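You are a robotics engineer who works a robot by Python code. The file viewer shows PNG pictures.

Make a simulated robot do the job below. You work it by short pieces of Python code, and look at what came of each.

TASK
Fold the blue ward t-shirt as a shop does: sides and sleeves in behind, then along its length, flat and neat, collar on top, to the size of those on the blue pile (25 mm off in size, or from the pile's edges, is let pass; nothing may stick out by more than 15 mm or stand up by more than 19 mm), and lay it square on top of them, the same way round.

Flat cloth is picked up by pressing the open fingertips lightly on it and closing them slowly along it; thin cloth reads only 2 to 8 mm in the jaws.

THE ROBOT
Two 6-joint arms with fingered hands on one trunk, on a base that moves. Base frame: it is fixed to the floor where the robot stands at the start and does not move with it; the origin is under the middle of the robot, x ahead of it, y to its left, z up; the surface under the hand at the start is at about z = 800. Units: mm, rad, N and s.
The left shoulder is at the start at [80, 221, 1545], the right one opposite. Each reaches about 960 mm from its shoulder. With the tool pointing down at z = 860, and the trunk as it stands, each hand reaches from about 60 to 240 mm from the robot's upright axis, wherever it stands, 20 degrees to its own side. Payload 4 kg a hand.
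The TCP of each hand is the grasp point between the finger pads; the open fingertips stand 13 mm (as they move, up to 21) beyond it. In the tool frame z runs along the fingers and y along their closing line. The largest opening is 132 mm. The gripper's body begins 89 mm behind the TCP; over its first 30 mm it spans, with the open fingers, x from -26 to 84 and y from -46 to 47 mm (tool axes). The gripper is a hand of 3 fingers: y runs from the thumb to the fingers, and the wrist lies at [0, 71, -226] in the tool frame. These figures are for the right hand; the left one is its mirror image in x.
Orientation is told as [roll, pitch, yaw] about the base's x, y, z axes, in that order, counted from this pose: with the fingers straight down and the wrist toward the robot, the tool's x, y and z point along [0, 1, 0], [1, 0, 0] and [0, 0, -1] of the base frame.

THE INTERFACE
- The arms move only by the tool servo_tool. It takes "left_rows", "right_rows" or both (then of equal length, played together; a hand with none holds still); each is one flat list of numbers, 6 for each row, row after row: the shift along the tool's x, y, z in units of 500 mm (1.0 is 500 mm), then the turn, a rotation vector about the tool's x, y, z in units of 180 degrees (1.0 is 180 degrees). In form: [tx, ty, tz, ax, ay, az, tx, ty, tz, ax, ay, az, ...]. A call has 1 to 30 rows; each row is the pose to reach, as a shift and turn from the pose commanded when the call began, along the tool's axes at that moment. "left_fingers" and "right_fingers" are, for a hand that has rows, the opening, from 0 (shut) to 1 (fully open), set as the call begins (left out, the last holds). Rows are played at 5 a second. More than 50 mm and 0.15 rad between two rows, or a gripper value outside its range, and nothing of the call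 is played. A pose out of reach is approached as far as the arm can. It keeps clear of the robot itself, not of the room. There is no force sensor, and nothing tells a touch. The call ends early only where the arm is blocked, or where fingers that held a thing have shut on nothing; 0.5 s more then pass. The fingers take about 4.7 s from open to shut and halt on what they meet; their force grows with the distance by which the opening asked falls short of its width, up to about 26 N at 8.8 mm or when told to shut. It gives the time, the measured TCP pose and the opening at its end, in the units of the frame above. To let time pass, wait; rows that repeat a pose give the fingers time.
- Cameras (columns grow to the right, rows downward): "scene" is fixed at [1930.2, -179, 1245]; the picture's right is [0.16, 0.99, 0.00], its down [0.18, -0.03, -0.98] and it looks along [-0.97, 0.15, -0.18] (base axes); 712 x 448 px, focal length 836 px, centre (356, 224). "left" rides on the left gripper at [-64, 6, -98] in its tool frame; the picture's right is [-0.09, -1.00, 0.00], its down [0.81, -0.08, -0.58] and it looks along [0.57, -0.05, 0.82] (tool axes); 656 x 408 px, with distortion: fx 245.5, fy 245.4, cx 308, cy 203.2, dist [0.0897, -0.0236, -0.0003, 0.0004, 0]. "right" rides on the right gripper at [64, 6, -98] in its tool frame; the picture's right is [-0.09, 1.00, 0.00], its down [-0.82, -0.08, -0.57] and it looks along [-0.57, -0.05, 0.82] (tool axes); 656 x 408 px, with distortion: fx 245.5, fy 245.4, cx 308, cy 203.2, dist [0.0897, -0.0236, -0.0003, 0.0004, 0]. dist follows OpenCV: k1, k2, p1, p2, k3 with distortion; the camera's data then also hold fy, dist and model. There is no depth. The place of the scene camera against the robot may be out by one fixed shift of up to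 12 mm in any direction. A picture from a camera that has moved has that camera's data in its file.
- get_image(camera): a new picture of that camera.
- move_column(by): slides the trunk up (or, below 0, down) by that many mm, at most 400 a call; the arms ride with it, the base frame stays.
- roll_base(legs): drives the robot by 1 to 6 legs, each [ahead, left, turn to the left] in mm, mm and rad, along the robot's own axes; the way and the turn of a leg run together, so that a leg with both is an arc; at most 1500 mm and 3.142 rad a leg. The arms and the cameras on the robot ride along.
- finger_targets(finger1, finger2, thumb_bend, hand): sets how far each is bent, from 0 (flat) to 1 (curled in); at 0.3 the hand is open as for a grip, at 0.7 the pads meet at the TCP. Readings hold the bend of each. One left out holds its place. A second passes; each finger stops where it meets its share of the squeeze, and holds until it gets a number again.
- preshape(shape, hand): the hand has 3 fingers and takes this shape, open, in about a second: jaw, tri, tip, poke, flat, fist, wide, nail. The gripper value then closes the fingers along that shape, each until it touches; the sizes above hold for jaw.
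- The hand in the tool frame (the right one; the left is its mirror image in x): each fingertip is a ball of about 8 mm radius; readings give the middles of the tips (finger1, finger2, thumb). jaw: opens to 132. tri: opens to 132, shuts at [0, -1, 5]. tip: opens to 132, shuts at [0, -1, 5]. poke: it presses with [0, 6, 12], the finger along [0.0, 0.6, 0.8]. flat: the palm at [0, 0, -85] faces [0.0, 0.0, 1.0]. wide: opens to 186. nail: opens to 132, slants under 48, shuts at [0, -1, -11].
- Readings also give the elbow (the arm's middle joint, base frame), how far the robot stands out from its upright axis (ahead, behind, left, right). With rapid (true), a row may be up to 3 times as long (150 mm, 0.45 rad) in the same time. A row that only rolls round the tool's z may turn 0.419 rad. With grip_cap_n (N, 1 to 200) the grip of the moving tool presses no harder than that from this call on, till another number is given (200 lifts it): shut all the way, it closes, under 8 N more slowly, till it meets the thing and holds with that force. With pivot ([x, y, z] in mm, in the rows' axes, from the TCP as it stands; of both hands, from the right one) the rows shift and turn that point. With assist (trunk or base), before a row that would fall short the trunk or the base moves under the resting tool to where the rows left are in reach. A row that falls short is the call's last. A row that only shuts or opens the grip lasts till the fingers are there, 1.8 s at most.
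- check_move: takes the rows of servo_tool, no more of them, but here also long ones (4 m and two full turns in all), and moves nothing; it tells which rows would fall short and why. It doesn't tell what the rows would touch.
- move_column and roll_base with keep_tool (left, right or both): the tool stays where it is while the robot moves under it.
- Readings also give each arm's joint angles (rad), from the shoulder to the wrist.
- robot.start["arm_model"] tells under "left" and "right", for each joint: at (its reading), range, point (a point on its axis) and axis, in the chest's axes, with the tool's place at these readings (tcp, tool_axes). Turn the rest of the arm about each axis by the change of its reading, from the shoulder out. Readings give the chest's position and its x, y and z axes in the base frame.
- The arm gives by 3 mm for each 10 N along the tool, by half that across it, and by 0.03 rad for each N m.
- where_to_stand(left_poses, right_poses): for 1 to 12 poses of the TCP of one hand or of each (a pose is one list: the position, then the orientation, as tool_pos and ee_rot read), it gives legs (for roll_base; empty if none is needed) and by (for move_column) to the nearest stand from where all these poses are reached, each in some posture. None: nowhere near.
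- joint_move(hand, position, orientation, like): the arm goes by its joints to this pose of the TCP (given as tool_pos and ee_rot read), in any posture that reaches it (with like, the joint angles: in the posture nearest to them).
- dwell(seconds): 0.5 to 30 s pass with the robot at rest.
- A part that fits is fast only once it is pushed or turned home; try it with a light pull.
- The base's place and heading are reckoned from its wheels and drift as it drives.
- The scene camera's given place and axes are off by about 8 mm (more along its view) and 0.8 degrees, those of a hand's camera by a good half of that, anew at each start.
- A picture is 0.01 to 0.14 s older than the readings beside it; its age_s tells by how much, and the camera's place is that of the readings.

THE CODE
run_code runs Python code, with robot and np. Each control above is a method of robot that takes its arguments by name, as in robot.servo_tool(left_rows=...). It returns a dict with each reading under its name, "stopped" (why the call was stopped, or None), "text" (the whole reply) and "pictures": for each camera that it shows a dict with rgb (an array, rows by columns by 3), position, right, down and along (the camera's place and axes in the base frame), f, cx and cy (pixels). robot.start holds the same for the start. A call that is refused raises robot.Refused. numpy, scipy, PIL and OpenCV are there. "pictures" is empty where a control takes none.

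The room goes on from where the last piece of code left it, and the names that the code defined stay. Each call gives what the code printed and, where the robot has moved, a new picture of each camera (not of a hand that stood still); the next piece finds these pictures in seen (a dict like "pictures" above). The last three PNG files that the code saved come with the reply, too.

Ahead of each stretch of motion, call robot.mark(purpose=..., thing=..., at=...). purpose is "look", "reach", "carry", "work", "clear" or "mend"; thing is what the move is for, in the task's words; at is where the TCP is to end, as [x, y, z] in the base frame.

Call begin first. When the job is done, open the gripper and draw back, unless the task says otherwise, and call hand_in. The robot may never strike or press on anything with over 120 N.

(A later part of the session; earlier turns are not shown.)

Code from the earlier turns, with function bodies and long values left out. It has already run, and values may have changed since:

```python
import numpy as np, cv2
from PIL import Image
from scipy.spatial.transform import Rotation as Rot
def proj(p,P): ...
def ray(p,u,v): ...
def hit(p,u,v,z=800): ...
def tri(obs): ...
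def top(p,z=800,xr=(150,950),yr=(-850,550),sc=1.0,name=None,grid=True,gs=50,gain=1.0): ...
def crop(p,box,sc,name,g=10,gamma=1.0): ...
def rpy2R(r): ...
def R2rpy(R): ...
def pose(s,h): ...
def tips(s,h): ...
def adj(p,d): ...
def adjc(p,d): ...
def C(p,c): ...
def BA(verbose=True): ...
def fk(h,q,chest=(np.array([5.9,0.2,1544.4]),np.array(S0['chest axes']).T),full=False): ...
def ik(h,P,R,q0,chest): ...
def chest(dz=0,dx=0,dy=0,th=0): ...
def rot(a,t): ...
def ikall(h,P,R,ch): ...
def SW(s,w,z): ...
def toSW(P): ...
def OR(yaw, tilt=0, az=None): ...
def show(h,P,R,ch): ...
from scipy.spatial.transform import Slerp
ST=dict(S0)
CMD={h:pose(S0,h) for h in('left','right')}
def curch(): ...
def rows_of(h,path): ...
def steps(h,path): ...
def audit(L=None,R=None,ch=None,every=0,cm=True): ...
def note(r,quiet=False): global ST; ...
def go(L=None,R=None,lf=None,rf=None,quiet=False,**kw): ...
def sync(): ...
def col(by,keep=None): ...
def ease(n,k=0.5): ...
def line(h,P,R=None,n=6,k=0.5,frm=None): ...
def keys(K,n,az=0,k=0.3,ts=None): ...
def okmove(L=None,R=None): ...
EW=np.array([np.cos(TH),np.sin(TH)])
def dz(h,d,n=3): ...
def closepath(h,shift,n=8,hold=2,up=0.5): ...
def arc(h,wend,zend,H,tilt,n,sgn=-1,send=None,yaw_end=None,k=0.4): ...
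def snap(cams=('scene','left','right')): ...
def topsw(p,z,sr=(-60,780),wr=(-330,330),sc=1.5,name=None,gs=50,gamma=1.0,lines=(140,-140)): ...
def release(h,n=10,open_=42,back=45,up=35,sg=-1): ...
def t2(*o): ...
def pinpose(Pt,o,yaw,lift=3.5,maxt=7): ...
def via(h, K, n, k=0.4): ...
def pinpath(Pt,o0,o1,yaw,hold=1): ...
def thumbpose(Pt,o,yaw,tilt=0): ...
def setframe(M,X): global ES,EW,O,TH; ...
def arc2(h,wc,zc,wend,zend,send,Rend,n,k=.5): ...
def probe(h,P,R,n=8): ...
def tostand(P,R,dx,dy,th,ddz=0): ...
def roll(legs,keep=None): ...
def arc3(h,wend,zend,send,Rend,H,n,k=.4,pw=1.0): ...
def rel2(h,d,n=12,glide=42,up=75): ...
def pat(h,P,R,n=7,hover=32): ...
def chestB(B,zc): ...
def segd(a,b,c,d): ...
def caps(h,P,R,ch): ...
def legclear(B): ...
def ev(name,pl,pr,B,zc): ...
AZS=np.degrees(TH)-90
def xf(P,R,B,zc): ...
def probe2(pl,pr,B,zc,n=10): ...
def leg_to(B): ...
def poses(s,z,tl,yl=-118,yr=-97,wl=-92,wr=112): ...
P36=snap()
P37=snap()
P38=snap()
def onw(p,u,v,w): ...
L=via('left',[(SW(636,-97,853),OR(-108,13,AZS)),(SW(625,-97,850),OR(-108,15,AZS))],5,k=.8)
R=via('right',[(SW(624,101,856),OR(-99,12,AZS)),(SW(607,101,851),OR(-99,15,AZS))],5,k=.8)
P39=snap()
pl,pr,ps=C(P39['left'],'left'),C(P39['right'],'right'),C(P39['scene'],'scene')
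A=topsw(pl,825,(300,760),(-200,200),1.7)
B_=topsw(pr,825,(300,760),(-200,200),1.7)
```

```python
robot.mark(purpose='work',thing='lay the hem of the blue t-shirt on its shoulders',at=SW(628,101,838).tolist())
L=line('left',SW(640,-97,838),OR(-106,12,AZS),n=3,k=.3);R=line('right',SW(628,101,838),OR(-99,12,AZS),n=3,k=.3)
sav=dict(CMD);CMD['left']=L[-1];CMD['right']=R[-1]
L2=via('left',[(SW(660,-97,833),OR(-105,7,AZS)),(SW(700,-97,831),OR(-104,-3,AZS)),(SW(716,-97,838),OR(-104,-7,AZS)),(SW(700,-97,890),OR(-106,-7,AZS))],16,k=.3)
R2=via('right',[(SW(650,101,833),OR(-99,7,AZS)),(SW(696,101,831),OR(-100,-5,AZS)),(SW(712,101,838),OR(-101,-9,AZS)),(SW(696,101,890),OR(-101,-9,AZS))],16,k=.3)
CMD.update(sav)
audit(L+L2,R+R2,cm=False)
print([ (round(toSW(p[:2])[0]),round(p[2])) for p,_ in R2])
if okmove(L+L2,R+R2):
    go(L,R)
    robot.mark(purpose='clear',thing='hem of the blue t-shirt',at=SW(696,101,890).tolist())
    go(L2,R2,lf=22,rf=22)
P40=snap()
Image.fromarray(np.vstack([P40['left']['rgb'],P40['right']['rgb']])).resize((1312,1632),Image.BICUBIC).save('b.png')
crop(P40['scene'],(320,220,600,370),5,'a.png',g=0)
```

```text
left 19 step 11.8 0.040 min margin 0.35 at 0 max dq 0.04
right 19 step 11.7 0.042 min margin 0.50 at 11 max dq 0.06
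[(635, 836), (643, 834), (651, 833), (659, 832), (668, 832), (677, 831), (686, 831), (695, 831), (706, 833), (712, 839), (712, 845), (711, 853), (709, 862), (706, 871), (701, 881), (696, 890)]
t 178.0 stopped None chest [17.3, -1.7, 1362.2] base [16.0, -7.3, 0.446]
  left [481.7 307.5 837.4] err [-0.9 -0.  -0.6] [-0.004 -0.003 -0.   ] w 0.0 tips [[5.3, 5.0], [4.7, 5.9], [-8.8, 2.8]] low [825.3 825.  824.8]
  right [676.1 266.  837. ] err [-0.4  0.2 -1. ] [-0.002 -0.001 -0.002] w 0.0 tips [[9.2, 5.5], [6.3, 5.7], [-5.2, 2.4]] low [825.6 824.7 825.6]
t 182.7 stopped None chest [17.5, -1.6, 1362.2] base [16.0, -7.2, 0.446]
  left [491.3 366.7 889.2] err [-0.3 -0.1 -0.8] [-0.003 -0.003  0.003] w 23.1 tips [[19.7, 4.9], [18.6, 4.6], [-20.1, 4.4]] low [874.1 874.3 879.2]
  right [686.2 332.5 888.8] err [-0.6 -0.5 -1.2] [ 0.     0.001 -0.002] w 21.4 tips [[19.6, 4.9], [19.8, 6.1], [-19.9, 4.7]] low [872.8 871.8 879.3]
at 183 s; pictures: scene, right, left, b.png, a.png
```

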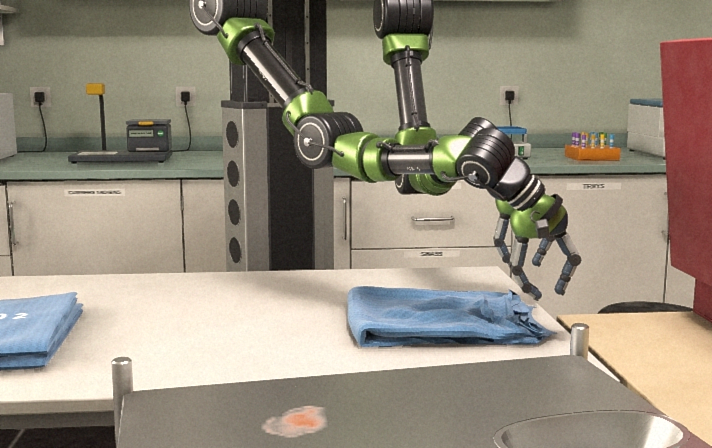

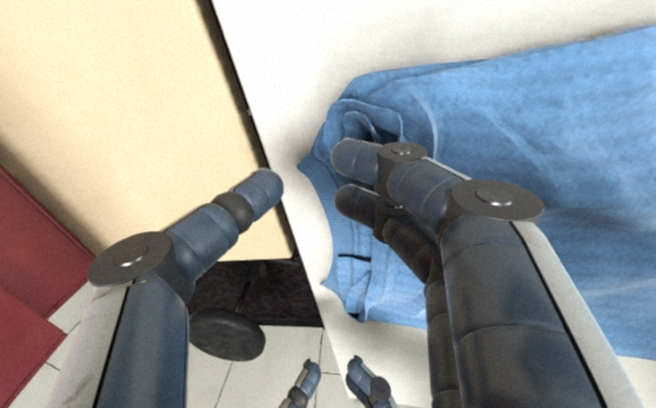

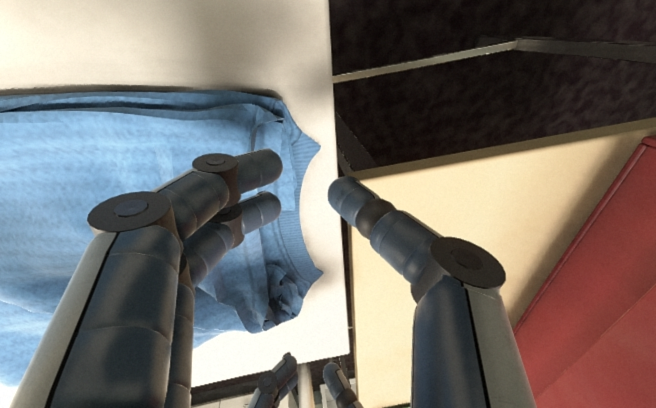

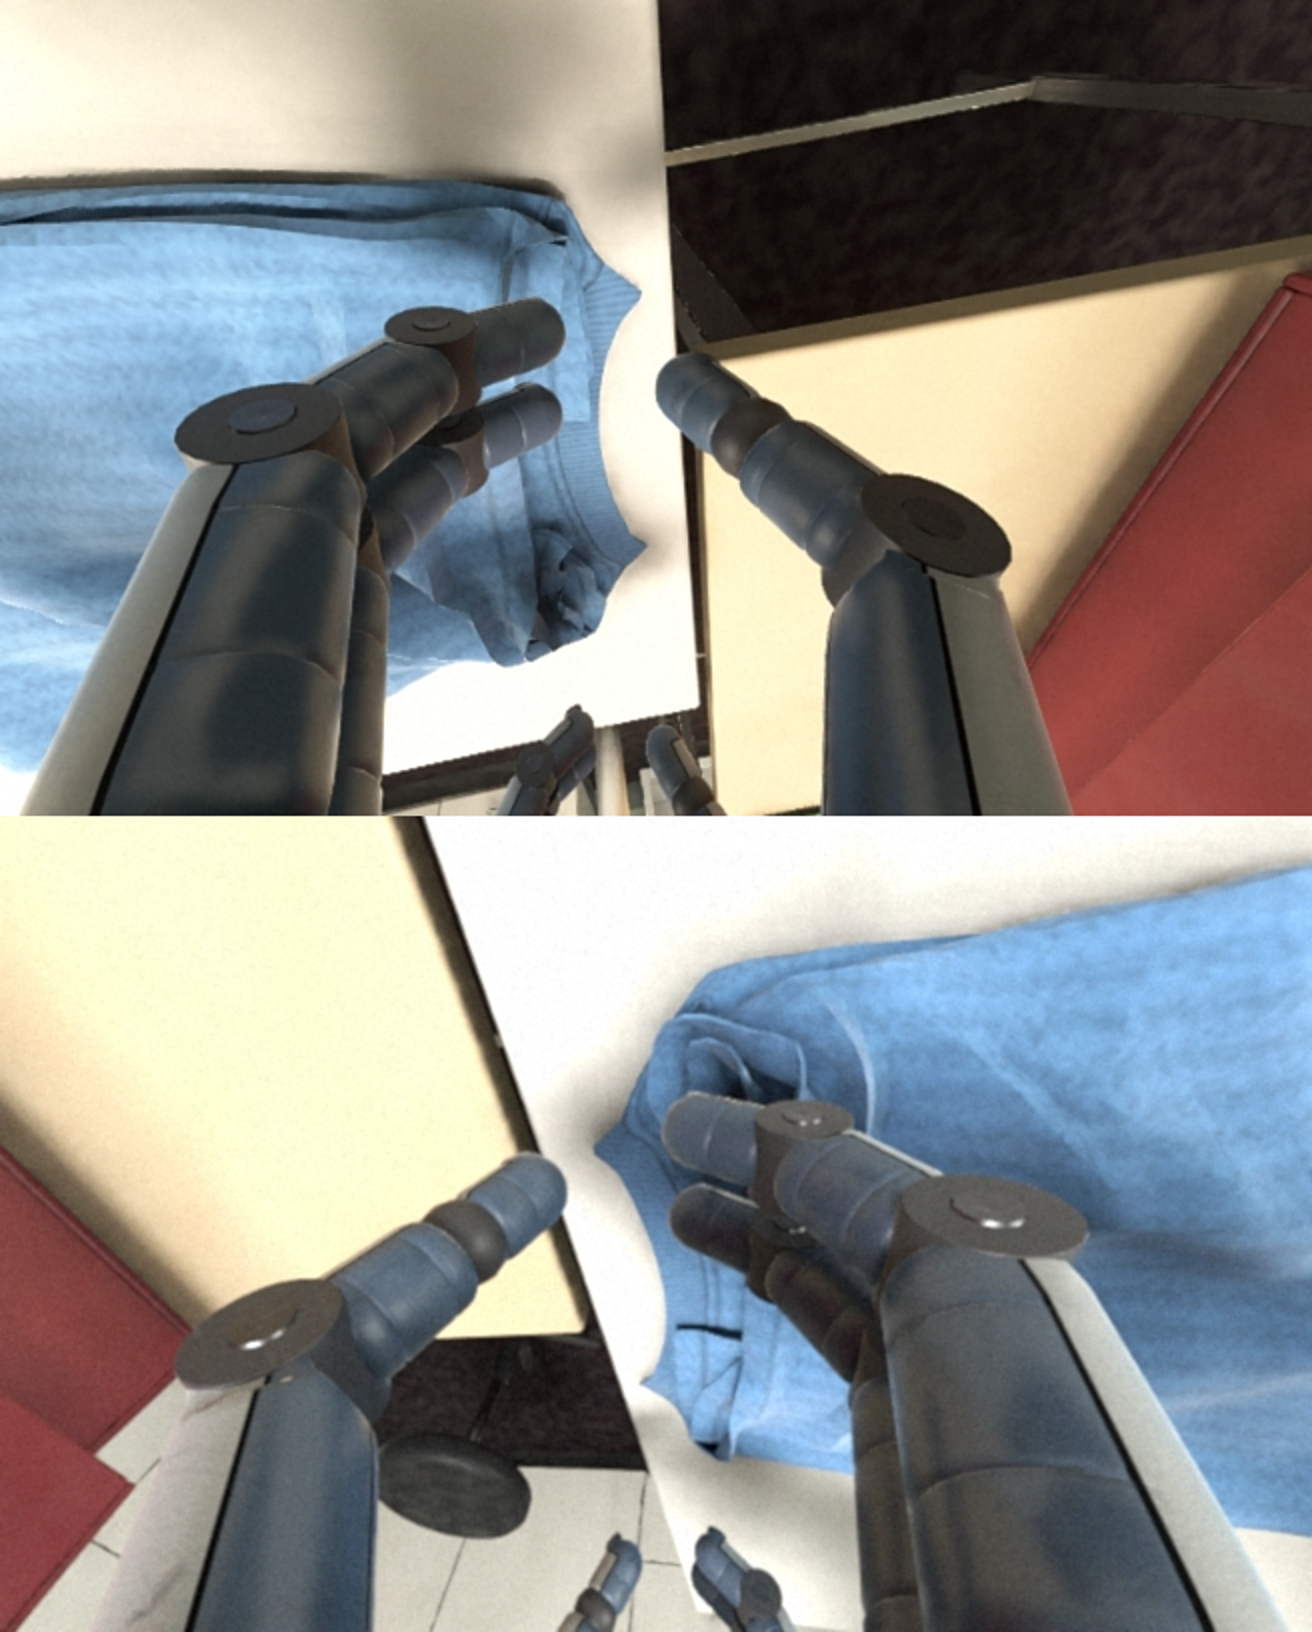

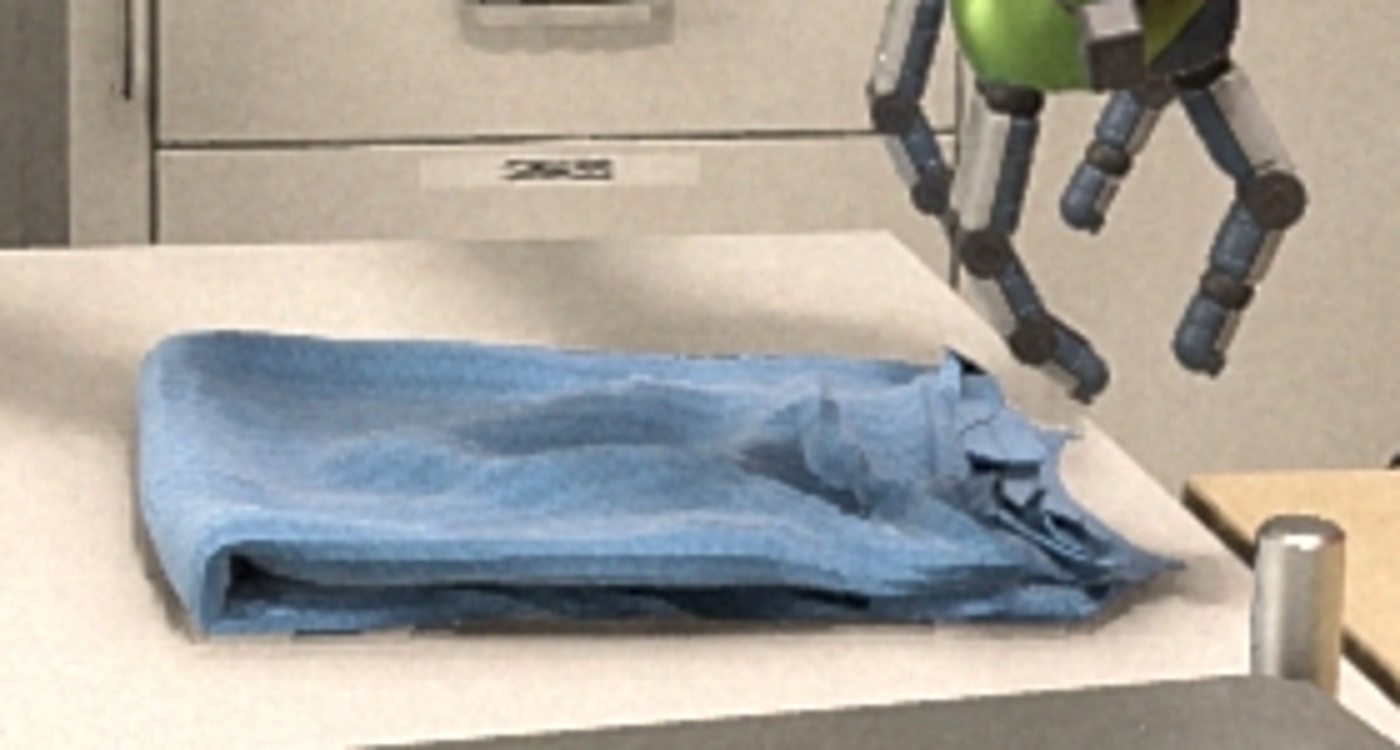

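```python
pl,pr,ps=C(P40['left'],'left'),C(P40['right'],'right'),C(P40['scene'],'scene')
A=topsw(pl,820,(480,760),(-170,190),2.6,gamma=0.8);B_=topsw(pr,820,(480,760),(-170,190),2.6,gamma=1.1)
Image.fromarray(np.hstack([np.array(A),np.array(B_)])).save('c.png')
a=crop(P40['left'],(180,220,340,360),5,'a.png',g=20,gamma=0.6)
b=crop(P40['right'],(290,50,450,190),5,'a.png',g=20,gamma=1.0)
Image.fromarray(np.hstack([np.array(a),np.array(b)])).save('a.png')
crop(P40['scene'],(440,280,570,350),11,'b.png',g=10,gamma=1.0)
```

```text
at 183 s; pictures: c.png, a.png, b.png
```

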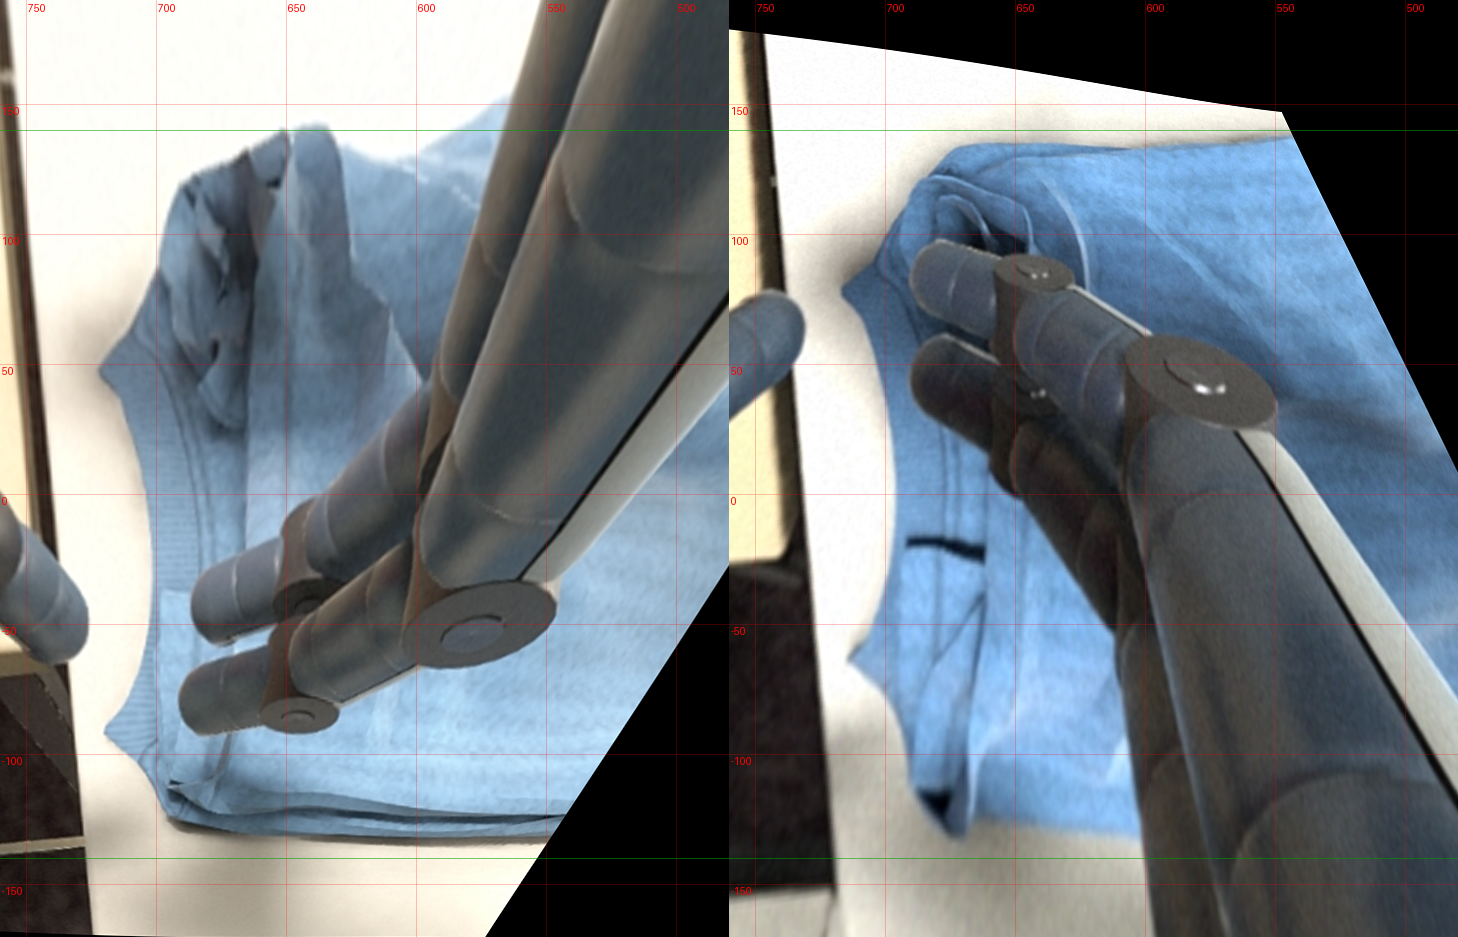

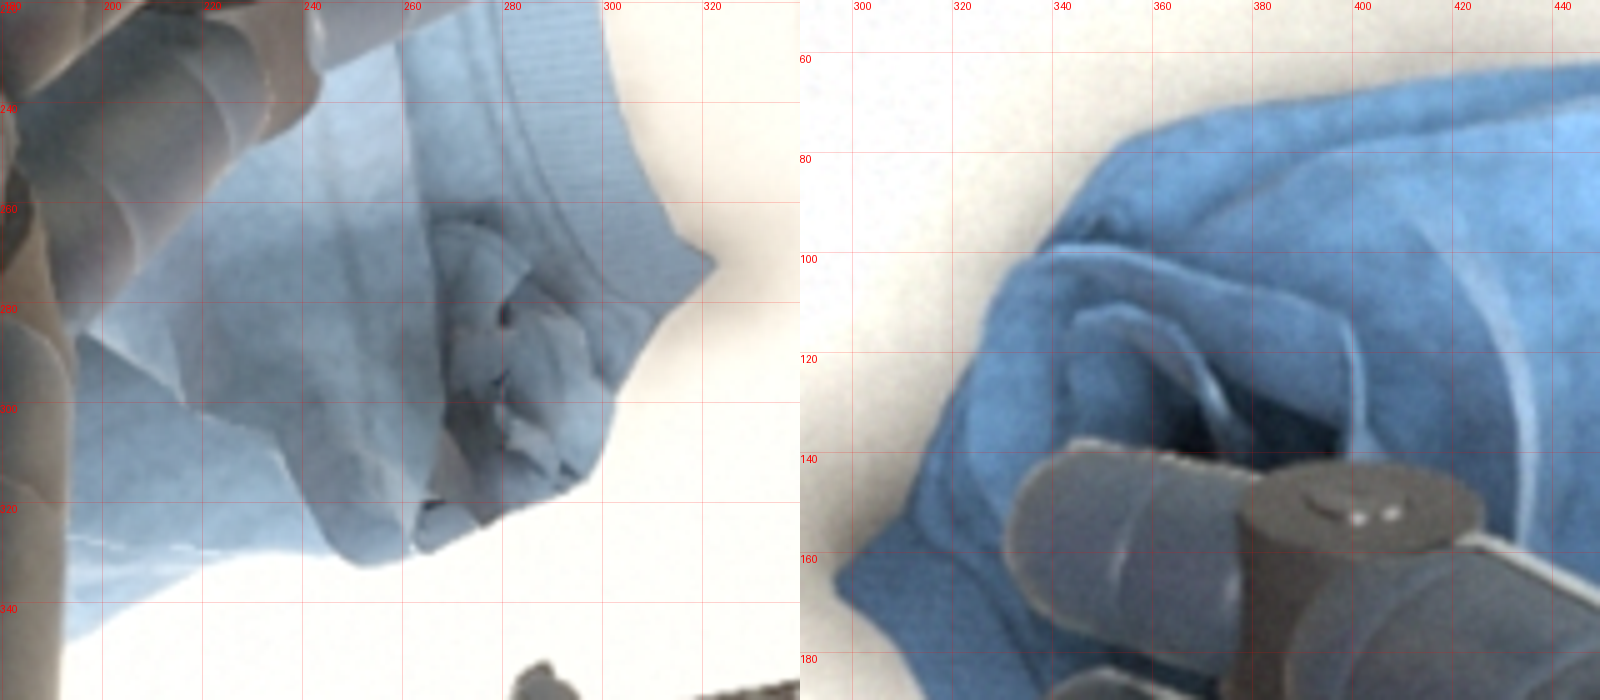

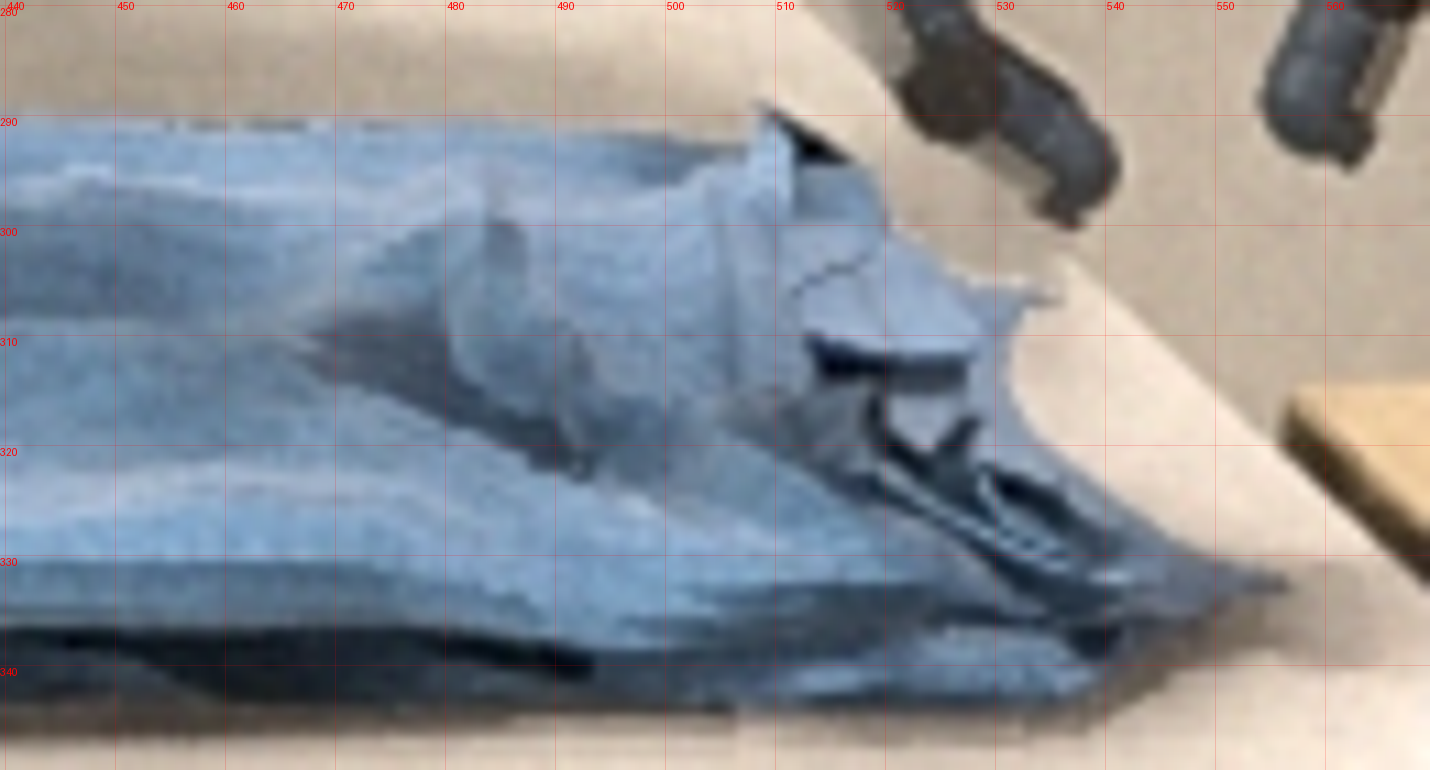

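```python
def pats(h,pts,n=7,hover=30):
    sav=CMD[h];out=[]
    for i,(P,R) in enumerate(pts):
        p,Q=CMD[h];P=np.array(P,float)
        if p[2]>P[2]+hover: seg=via(h,[(P+[0,0,hover*.8],R),(P,R)],n-1,k=.7)
        else:
            top_=max(p[2],P[2])+hover
            a=p+(P-p)*.06;a[2]=top_-9;m=(p+P)/2;m[2]=top_;b=p+(P-p)*.95;b[2]=top_-9
            Rm=Slerp([0,1],Rot.from_matrix([Q,R]))(.5).as_matrix()
            seg=via(h,[(a,Q),(m,Rm),(b,R),(P,R)],n,k=.9)
        out+=seg;CMD[h]=seg[-1]
    CMD[h]=sav;return out
robot.mark(purpose='work',thing='pat the folded blue t-shirt flat',at=SW(445,120,822).tolist())
L=pats('left',[(SW(660,-110,822),OR(-102)),(SW(590,-112,822.5),OR(-104)),(SW(517,-112,822.5),OR(-106)),(SW(445,-110,822),OR(-108))])
R=pats('right',[(SW(664,103,825),OR(-99)),(SW(590,119,822.5),OR(-98)),(SW(517,121,822.5),OR(-97)),(SW(445,121,822),OR(-96))])
L.append(L[-1]);R.append(R[-1])
audit(L,R,cm=False);print([(round(toSW(p[:2])[0]),round(p[2])) for p,_ in R])
ev('last',L[-1],R[-1],np.array(ST['robot x, y, heading']),1362)
if okmove(L,R): go(L[:-1],R[:-1])
P41=snap()
Image.fromarray(np.vstack([P41['left']['rgb'],P41['right']['rgb']])).resize((1312,1632),Image.BICUBIC).save('b.png')
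crop(P41['scene'],(320,220,600,370),5,'a.png',g=0)
```

```text
left 28 step 25.2 0.043 min margin 0.16 at 24 max dq 0.06
right 28 step 26.5 0.051 min margin 0.53 at 24 max dq 0.12
[(688, 885), (677, 875), (667, 861), (664, 847), (664, 833), (664, 825), (663, 834), (659, 847), (638, 854), (612, 853), (594, 846), (590, 832), (590, 822), (589, 831), (585, 844), (566, 851), (540, 851), (521, 844), (518, 831), (517, 822), (516, 831), (512, 844), (493, 851), (468, 851), (449, 844), (445, 831), (445, 822), (445, 822)]
last       mL 0.20 mR 0.58 gap 11 qL [-0.84  0.21  1.6  -0.72 -1.81 -1.67] qR [ 0.08  0.35  1.4   0.62 -1.43  2.06] elL [153. 133.] elR [ 240. -234.] z 1004 1024
t 188.7 stopped None chest [16.1, -3.4, 1362.3] base [16.0, -7.2, 0.446]
  left [440.3 115.5 823. ] err [-0.  -1.2  1. ] [-0.002  0.001 -0.   ] w 23.1 tips [[19.7, 4.9], [17.6, 5.1], [-20.1, 4.4]] low [810.1 809.9 810.6]
  right [668.7  80.2 822.8] err [ 0.  -1.6  0.8] [-0.002 -0.002  0.002] w 21.3 tips [[19.6, 4.9], [18.9, 5.5], [-19.9, 4.7]] low [810.  809.3 810.1]
at 189 s; pictures: scene, right, left, b.png, a.png
```

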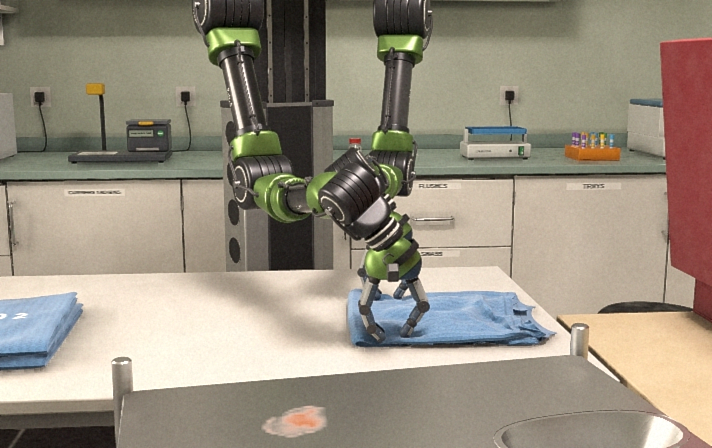

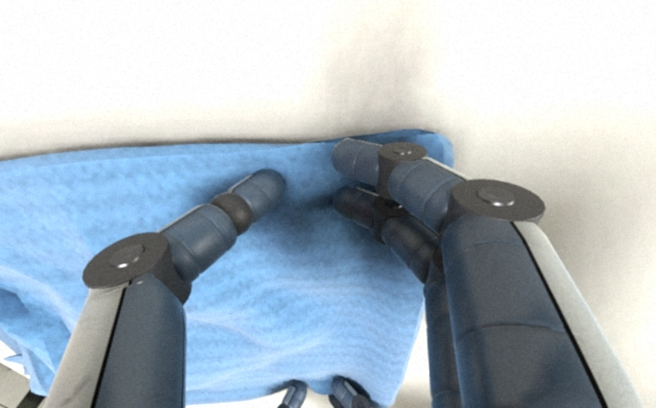

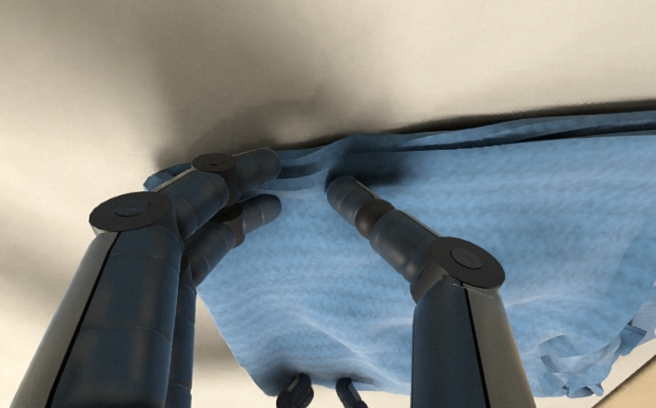

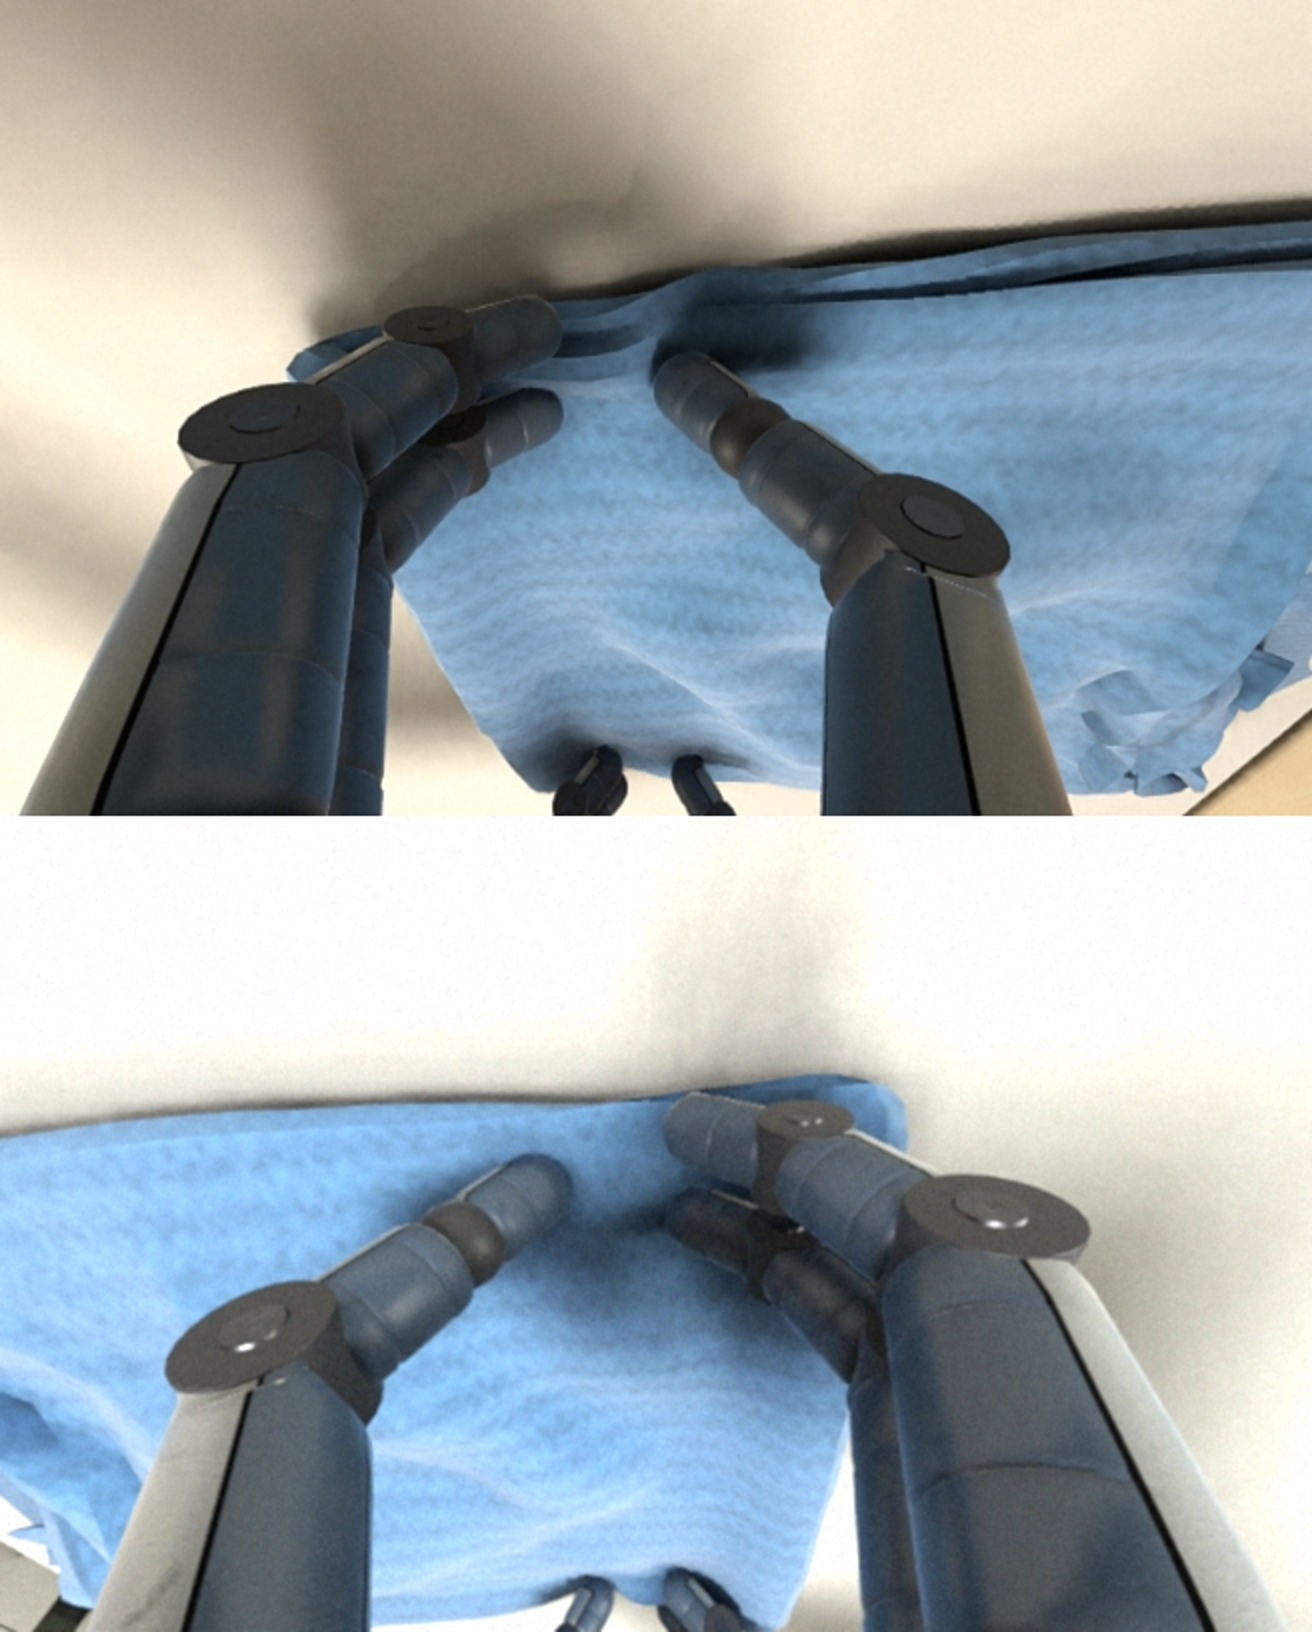

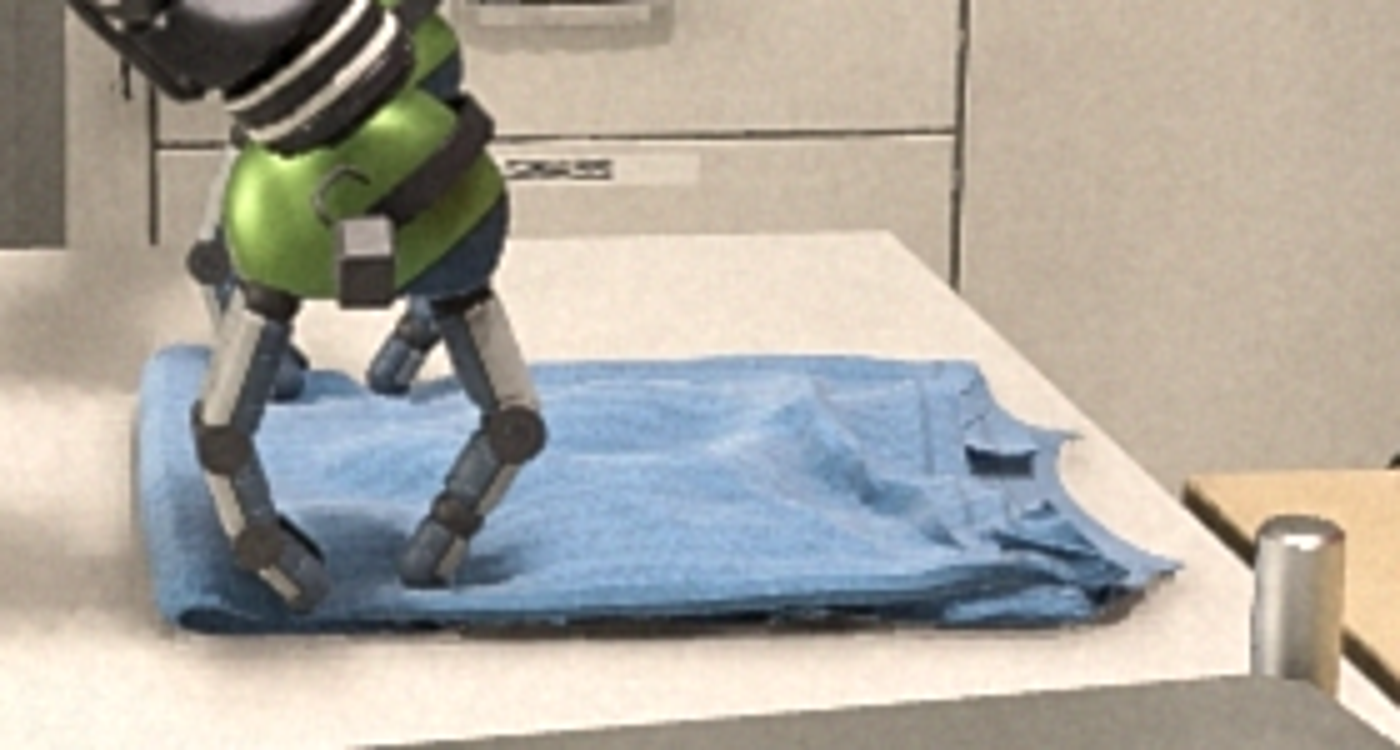

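```python
print(ST['time'],ST['left_tool_pos'],ST['right_tool_pos'],ST['robot x, y, heading'],ST['chest position'])
P41=snap()
pl,pr,ps=C(P41['left'],'left'),C(P41['right'],'right'),C(P41['scene'],'scene')
A=topsw(pl,815,(320,760),(-180,180),1.8,gamma=0.8);B_=topsw(pr,815,(320,760),(-180,180),1.8,gamma=1.1)
Image.fromarray(np.hstack([np.array(A),np.array(B_)])).save('c.png')
crop(P41['scene'],(330,280,570,355),6,'a.png',g=10)
for z in(808,815,822):
    print(z,'scene',[toSW(hit(ps,*uv,z)[:2]).round() for uv in[(347,297),(347,310),(348,325),(351,340)]])
    print(z,'right',[toSW(hit(pr,*uv,z)[:2]).round() for uv in[(453,150),(425,300),(410,355),(394,403)]])
    print(z,'left',[toSW(hit(pl,*uv,z)[:2]).round() for uv in[(144,184),(198,293),(235,362),(265,392)]])
print(onw(ps,440,337,135),onw(ps,440,345,135),onw(ps,500,333,132),onw(ps,500,344,132))
```

```text
188.7 [440.3, 115.5, 823.0] [668.7, 80.2, 822.8] [16.0, -7.2, 0.446] [16.1, -3.4, 1362.3]
808 scene [array([ 368., -133.]), array([368., -46.]), array([370.,  44.]), array([375., 124.])]
808 right [array([373., 132.]), array([359.,  12.]), array([355., -73.]), array([ 354., -188.])]
808 left [array([ 362., -111.]), array([360., -19.]), array([362.,  89.]), array([380., 161.])]
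815 scene [array([ 368., -108.]), array([368., -22.]), array([370.,  66.]), array([375., 145.])]
815 right [array([377., 135.]), array([364.,  22.]), array([361., -57.]), array([ 359., -165.])]
815 left [array([ 368., -115.]), array([366., -28.]), array([368.,  73.]), array([384., 140.])]
822 scene [array([368., -83.]), array([368.,   2.]), array([370.,  89.]), array([375., 166.])]
822 right [array([381., 138.]), array([369.,  33.]), array([366., -41.]), array([ 365., -142.])]
822 left [array([ 374., -119.]), array([371., -38.]), array([373.,  56.]), array([389., 120.])]
[518.2 135.  816.1] [518.5 135.  802.7] [615.2 132.  821.6] [615.8 132.  803.1]
at 189 s; pictures: c.png, a.png
```

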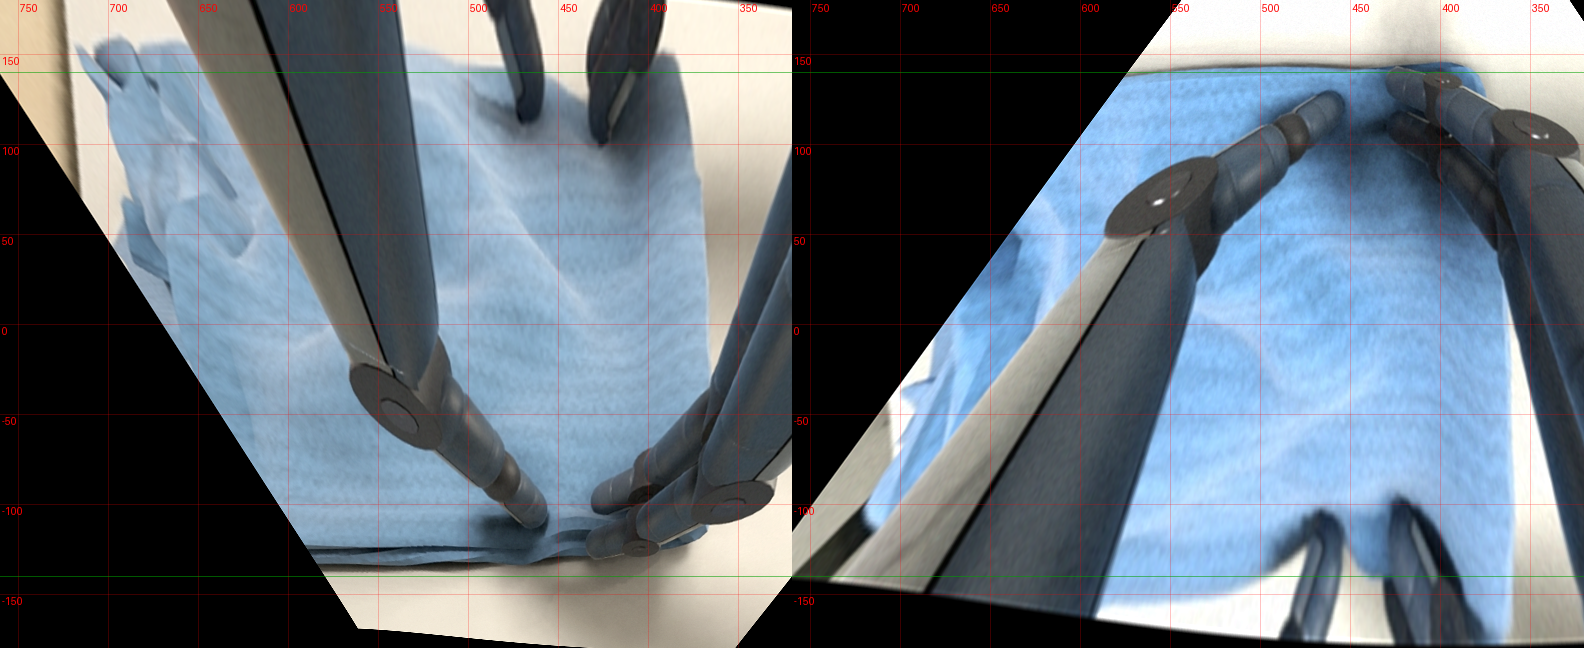

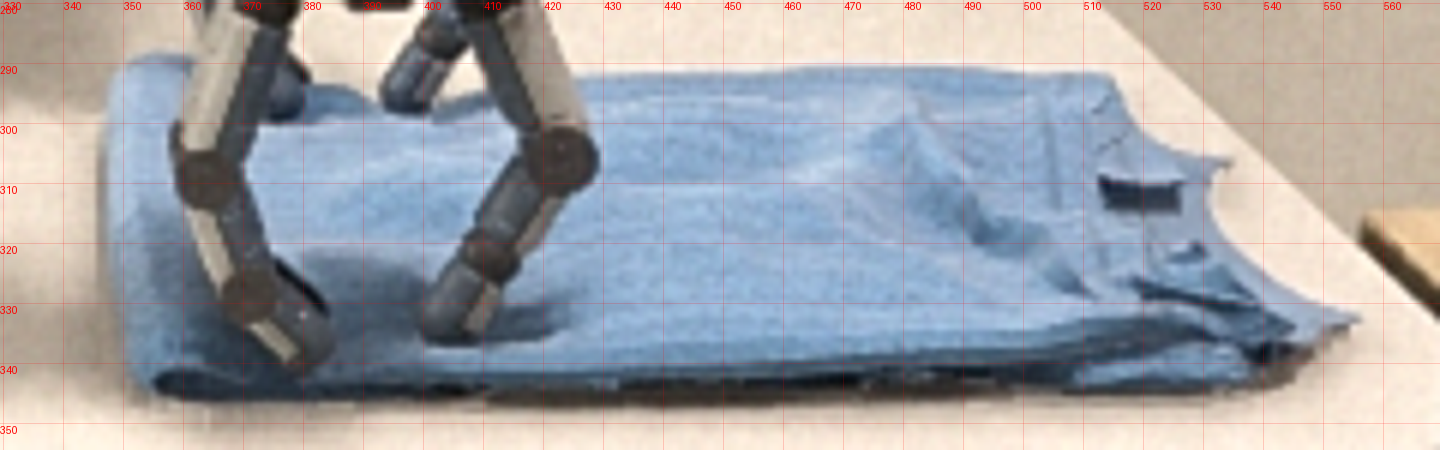

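```python
import time
Bn=np.array(ST['robot x, y, heading'])
HS=92.5
def pair(M,psi,tilt=0,dl=0,dr=0,hs=HS):
    u=np.array([np.cos(np.radians(psi+90)),np.sin(np.radians(psi+90)),0]);M=np.array(M,float)
    return (M-hs*u,OR(psi+dl,tilt,psi)),(M+hs*u,OR(psi+dr,tilt,psi))
def mg(pl,pr,B,zc):
    ch=chestB(B,zc);a=caps('left',*pl,ch);b=caps('right',*pr,ch)
    if a is None or b is None: return -9,-9,-99
    return a[1],b[1],min(segd(u[0],u[1],v[0],v[1])-u[2]-v[2] for u in a[2] for v in b[2])
for dl in(0,-8,-15):
    for zc in(1362,1420):
        ev(f'pinch {dl} {zc}',*pair(SW(378,7.5,818),AZS,0,dl,0),Bn,zc)
t0=time.time()
path=[((375,-596,1225),0),((450,-596,1120),5),((560,-596,1000),10),((680,-596,865),12),((730,-596,865),-3)]
for B in[(90,-310,-12),(90,-330,-20),(110,-300,-25),(60,-300,-20),(100,-280,-30),(110,-330,-5)]:
    Br=np.array([B[0],B[1],np.radians(B[2])]);print(B,legclear(Br))
    for zc in(1587,1500,1400):
        print('  ',zc,[tuple(np.round(mg(*pair(M,-180,t),Br,zc),2).tolist()) for M,t in path])
print(time.time()-t0)
```

```text
pinch 0 1362 mL 0.08 mR 0.51 gap -28 qL [-0.95  0.37  1.37 -0.69 -1.93 -1.4 ] qR [ 0.18  0.21  1.59  0.63 -1.5   2.04] elL [173.  82.] elR [ 188. -242.] z 1026 1004
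pinch 0 1420 mL 0.21 mR 0.65 gap -36 qL [-0.95  0.37  1.19 -0.66 -1.79 -1.29] qR [ 0.18  0.2   1.43  0.64 -1.36  1.94] elL [174.  81.] elR [ 186. -241.] z 1085 1061
pinch -8 1362 mL 0.16 mR 0.51 gap -23 qL [-0.96  0.34  1.41 -0.71 -1.85 -1.52] qR [ 0.18  0.21  1.59  0.63 -1.5   2.04] elL [167.  89.] elR [ 188. -242.] z 1022 1004
pinch -8 1420 mL 0.29 mR 0.65 gap -32 qL [-0.96  0.34  1.24 -0.68 -1.72 -1.4 ] qR [ 0.18  0.2   1.43  0.64 -1.36  1.94] elL [168.  89.] elR [ 186. -241.] z 1080 1061
pinch -15 1362 mL 0.22 mR 0.51 gap -18 qL [-0.96  0.31  1.44 -0.71 -1.78 -1.62] qR [ 0.18  0.21  1.59  0.63 -1.5   2.04] elL [162.  96.] elR [ 188. -242.] z 1018 1004
pinch -15 1420 mL 0.35 mR 0.65 gap -27 qL [-0.96  0.31  1.28 -0.69 -1.65 -1.51] qR [ 0.18  0.2   1.43  0.64 -1.36  1.94] elL [162.  96.] elR [ 186. -241.] z 1076 1061
(90, -310, -12) [ 51. 382.]
   1587 [(-0.03, -0.03, 49.16), (0.27, 0.27, 49.37), (0.67, 0.22, 49.56), (-9, -9, -99), (-9, -9, -99)]
   1500 [(-0.19, -0.2, 49.04), (0.07, 0.17, 49.22), (0.45, 0.18, 49.41), (0.5, 0.19, 49.57), (0.47, 0.3, 49.6)]
   1400 [(-0.33, -0.54, 48.91), (-0.15, -0.16, 49.05), (0.21, 0.13, 49.24), (0.62, 0.14, 49.41), (0.72, 0.18, 49.44)]
(90, -330, -20) [ 12. 392.]
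   1587 [(-0.08, 0.0, 49.23), (0.23, 0.18, 49.46), (0.63, 0.15, 49.64), (-9, -9, -99), (-9, -9, -99)]
   1500 [(-0.25, -0.16, 49.07), (0.02, 0.12, 49.28), (0.4, 0.12, 49.47), (0.68, 0.14, 49.62), (0.85, 0.25, 49.66)]
   1400 [(-0.39, -0.52, 48.88), (-0.21, -0.12, 49.07), (0.16, 0.08, 49.28), (0.57, 0.09, 49.45), (0.65, 0.13, 49.48)]
(110, -300, -25) [ 35. 345.]
   1587 [(-0.13, 0.05, 49.19), (0.18, 0.25, 49.43), (0.59, 0.22, 49.63), (-9, -9, -99), (-9, -9, -99)]
   1500 [(-0.28, -0.15, 49.05), (-0.02, 0.18, 49.26), (0.37, 0.18, 49.46), (0.73, 0.21, 49.62), (0.89, 0.36, 49.66)]
   1400 [(-0.4, -0.47, 48.9), (-0.24, -0.11, 49.06), (0.12, 0.13, 49.27), (0.59, 0.15, 49.45), (0.7, 0.2, 49.48)]
(60, -300, -20) [ 40. 374.]
   1587 [(-0.03, 0.12, 49.2), (0.27, 0.23, 49.41), (0.68, 0.2, 49.58), (-9, -9, -99), (-9, -9, -99)]
   1500 [(-0.2, -0.12, 49.06), (0.07, 0.16, 49.24), (0.45, 0.16, 49.42), (-9, -9, -99), (-9, -9, -99)]
   1400 [(-0.34, -0.42, 48.89), (-0.15, -0.07, 49.05), (0.21, 0.12, 49.25), (0.6, 0.14, 49.41), (0.7, 0.21, 49.44)]
(100, -280, -30) [ 47. 318.]
   1587 [(-0.13, 0.16, 49.19), (0.18, 0.27, 49.42), (0.59, 0.25, 49.61), (-9, -9, -99), (-9, -9, -99)]
   1500 [(-0.28, -0.11, 49.05), (-0.03, 0.2, 49.25), (0.36, 0.2, 49.45), (-9, -9, -99), (-9, -9, -99)]
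   1400 [(-0.4, -0.39, 48.9), (-0.24, -0.06, 49.06), (0.12, 0.16, 49.26), (0.59, 0.19, 49.44), (0.71, 0.26, 49.47)]
(110, -330, -5) [ 47. 396.]
   1587 [(-0.02, -0.15, 29.71), (0.27, 0.23, 49.33), (0.68, 0.22, 49.54), (-9, -9, -99), (-9, -9, -99)]
   1500 [(-0.19, -0.26, 15.89), (0.07, 0.07, 49.2), (0.46, 0.18, 49.4), (0.5, 0.17, 49.56), (0.47, 0.25, 49.59)]
   1400 [(-0.33, -0.61, 28.23), (-0.14, -0.23, 49.04), (0.22, 0.13, 49.23), (0.61, 0.12, 49.41), (0.71, 0.16, 49.43)]
0.12703752517700195
at 189 s; pictures: none, as the robot has not moved
```

```python
import itertools
def laypath(t0,dl,dr): 
    return [pair(M,-180,t,dl,dr) for M,t in[((365,-596,1200),t0),((450,-596,1110),t0*.6),((560,-596,1000),t0*.2),((685,-596,868),5),((735,-596,862),-6),((690,-485,850),0)][:5]]
res=[]
for bx,by,th,zc in itertools.product((60,90,120),(-280,-310,-340),(-25,-15,-5,5),(1470,1500,1530)):
    Br=np.array([bx,by,np.radians(th)])
    if legclear(Br)[0]<30: continue
    m=np.array([mg(*p,Br,zc) for p in laypath(-30,-5,8)])
    res.append((round(m[:,:2].min(),2),round(m[:,2].min()),bx,by,th,zc,m[:,0].round(2).tolist(),m[:,1].round(2).tolist(),legclear(Br)[0]))
for r in sorted(res,reverse=True)[:14]: print(r)
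```

```text
(np.float64(-0.08), -59, 120, -280, -15, 1530, [0.14, 0.32, 0.63, 0.62, 0.33], [-0.08, 0.18, 0.53, 0.53, 0.7], np.float64(80.0))
(np.float64(-0.1), -2, 90, -280, -25, 1470, [0.09, 0.22, 0.5, 0.68, 0.81], [-0.1, 0.21, 0.4, 0.47, 0.45], np.float64(53.0))
(np.float64(-0.1), -25, 120, -280, -25, 1500, [0.06, 0.21, 0.52, 0.75, 0.9], [-0.1, 0.2, 0.46, 0.5, 0.56], np.float64(57.0))
(np.float64(-0.11), -20, 90, -310, -15, 1530, [0.18, 0.37, 0.68, 0.63, 0.32], [-0.11, 0.19, 0.44, 0.47, 0.51], np.float64(44.0))
(np.float64(-0.11), -36, 90, -280, -15, 1500, [0.17, 0.32, 0.61, 0.64, 0.37], [-0.11, 0.17, 0.47, 0.49, 0.67], np.float64(73.0))
(np.float64(-0.12), -12, 60, -280, -15, 1470, [0.2, 0.32, 0.59, 0.62, 0.34], [-0.12, 0.19, 0.41, 0.46, 0.59], np.float64(69.0))
(np.float64(-0.13), 3, 60, -310, -15, 1500, [0.21, 0.37, 0.65, 0.62, 0.33], [-0.13, 0.19, 0.38, 0.44, 0.42], np.float64(39.0))
(np.float64(-0.13), -68, 120, -280, -15, 1500, [0.12, 0.27, 0.57, 0.79, 0.65], [-0.13, 0.12, 0.49, 0.48, 0.64], np.float64(80.0))
(np.float64(-0.14), -30, 120, -280, -25, 1470, [0.05, 0.16, 0.46, 0.71, 0.82], [-0.14, 0.15, 0.42, 0.45, 0.6], np.float64(57.0))
(np.float64(-0.14), -55, 120, -310, -15, 1530, [0.13, 0.31, 0.64, 0.78, 0.63], [-0.14, 0.13, 0.47, 0.46, 0.65], np.float64(51.0))
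(np.float64(-0.15), -41, 90, -280, -15, 1470, [0.15, 0.27, 0.55, 0.72, 0.66], [-0.15, 0.12, 0.43, 0.45, 0.59], np.float64(73.0))
(np.float64(-0.17), -27, 90, -310, -15, 1500, [0.16, 0.32, 0.61, 0.71, 0.65], [-0.17, 0.13, 0.4, 0.42, 0.59], np.float64(44.0))
(np.float64(-0.18), -2, 60, -310, -15, 1470, [0.19, 0.32, 0.59, 0.65, 0.64], [-0.18, 0.14, 0.35, 0.39, 0.55], np.float64(39.0))
(np.float64(-0.18), -71, 120, -280, -15, 1470, [0.11, 0.23, 0.5, 0.73, 0.83], [-0.18, 0.07, 0.45, 0.44, 0.57], np.float64(80.0))
at 189 s; pictures: none, as the robot has not moved
```

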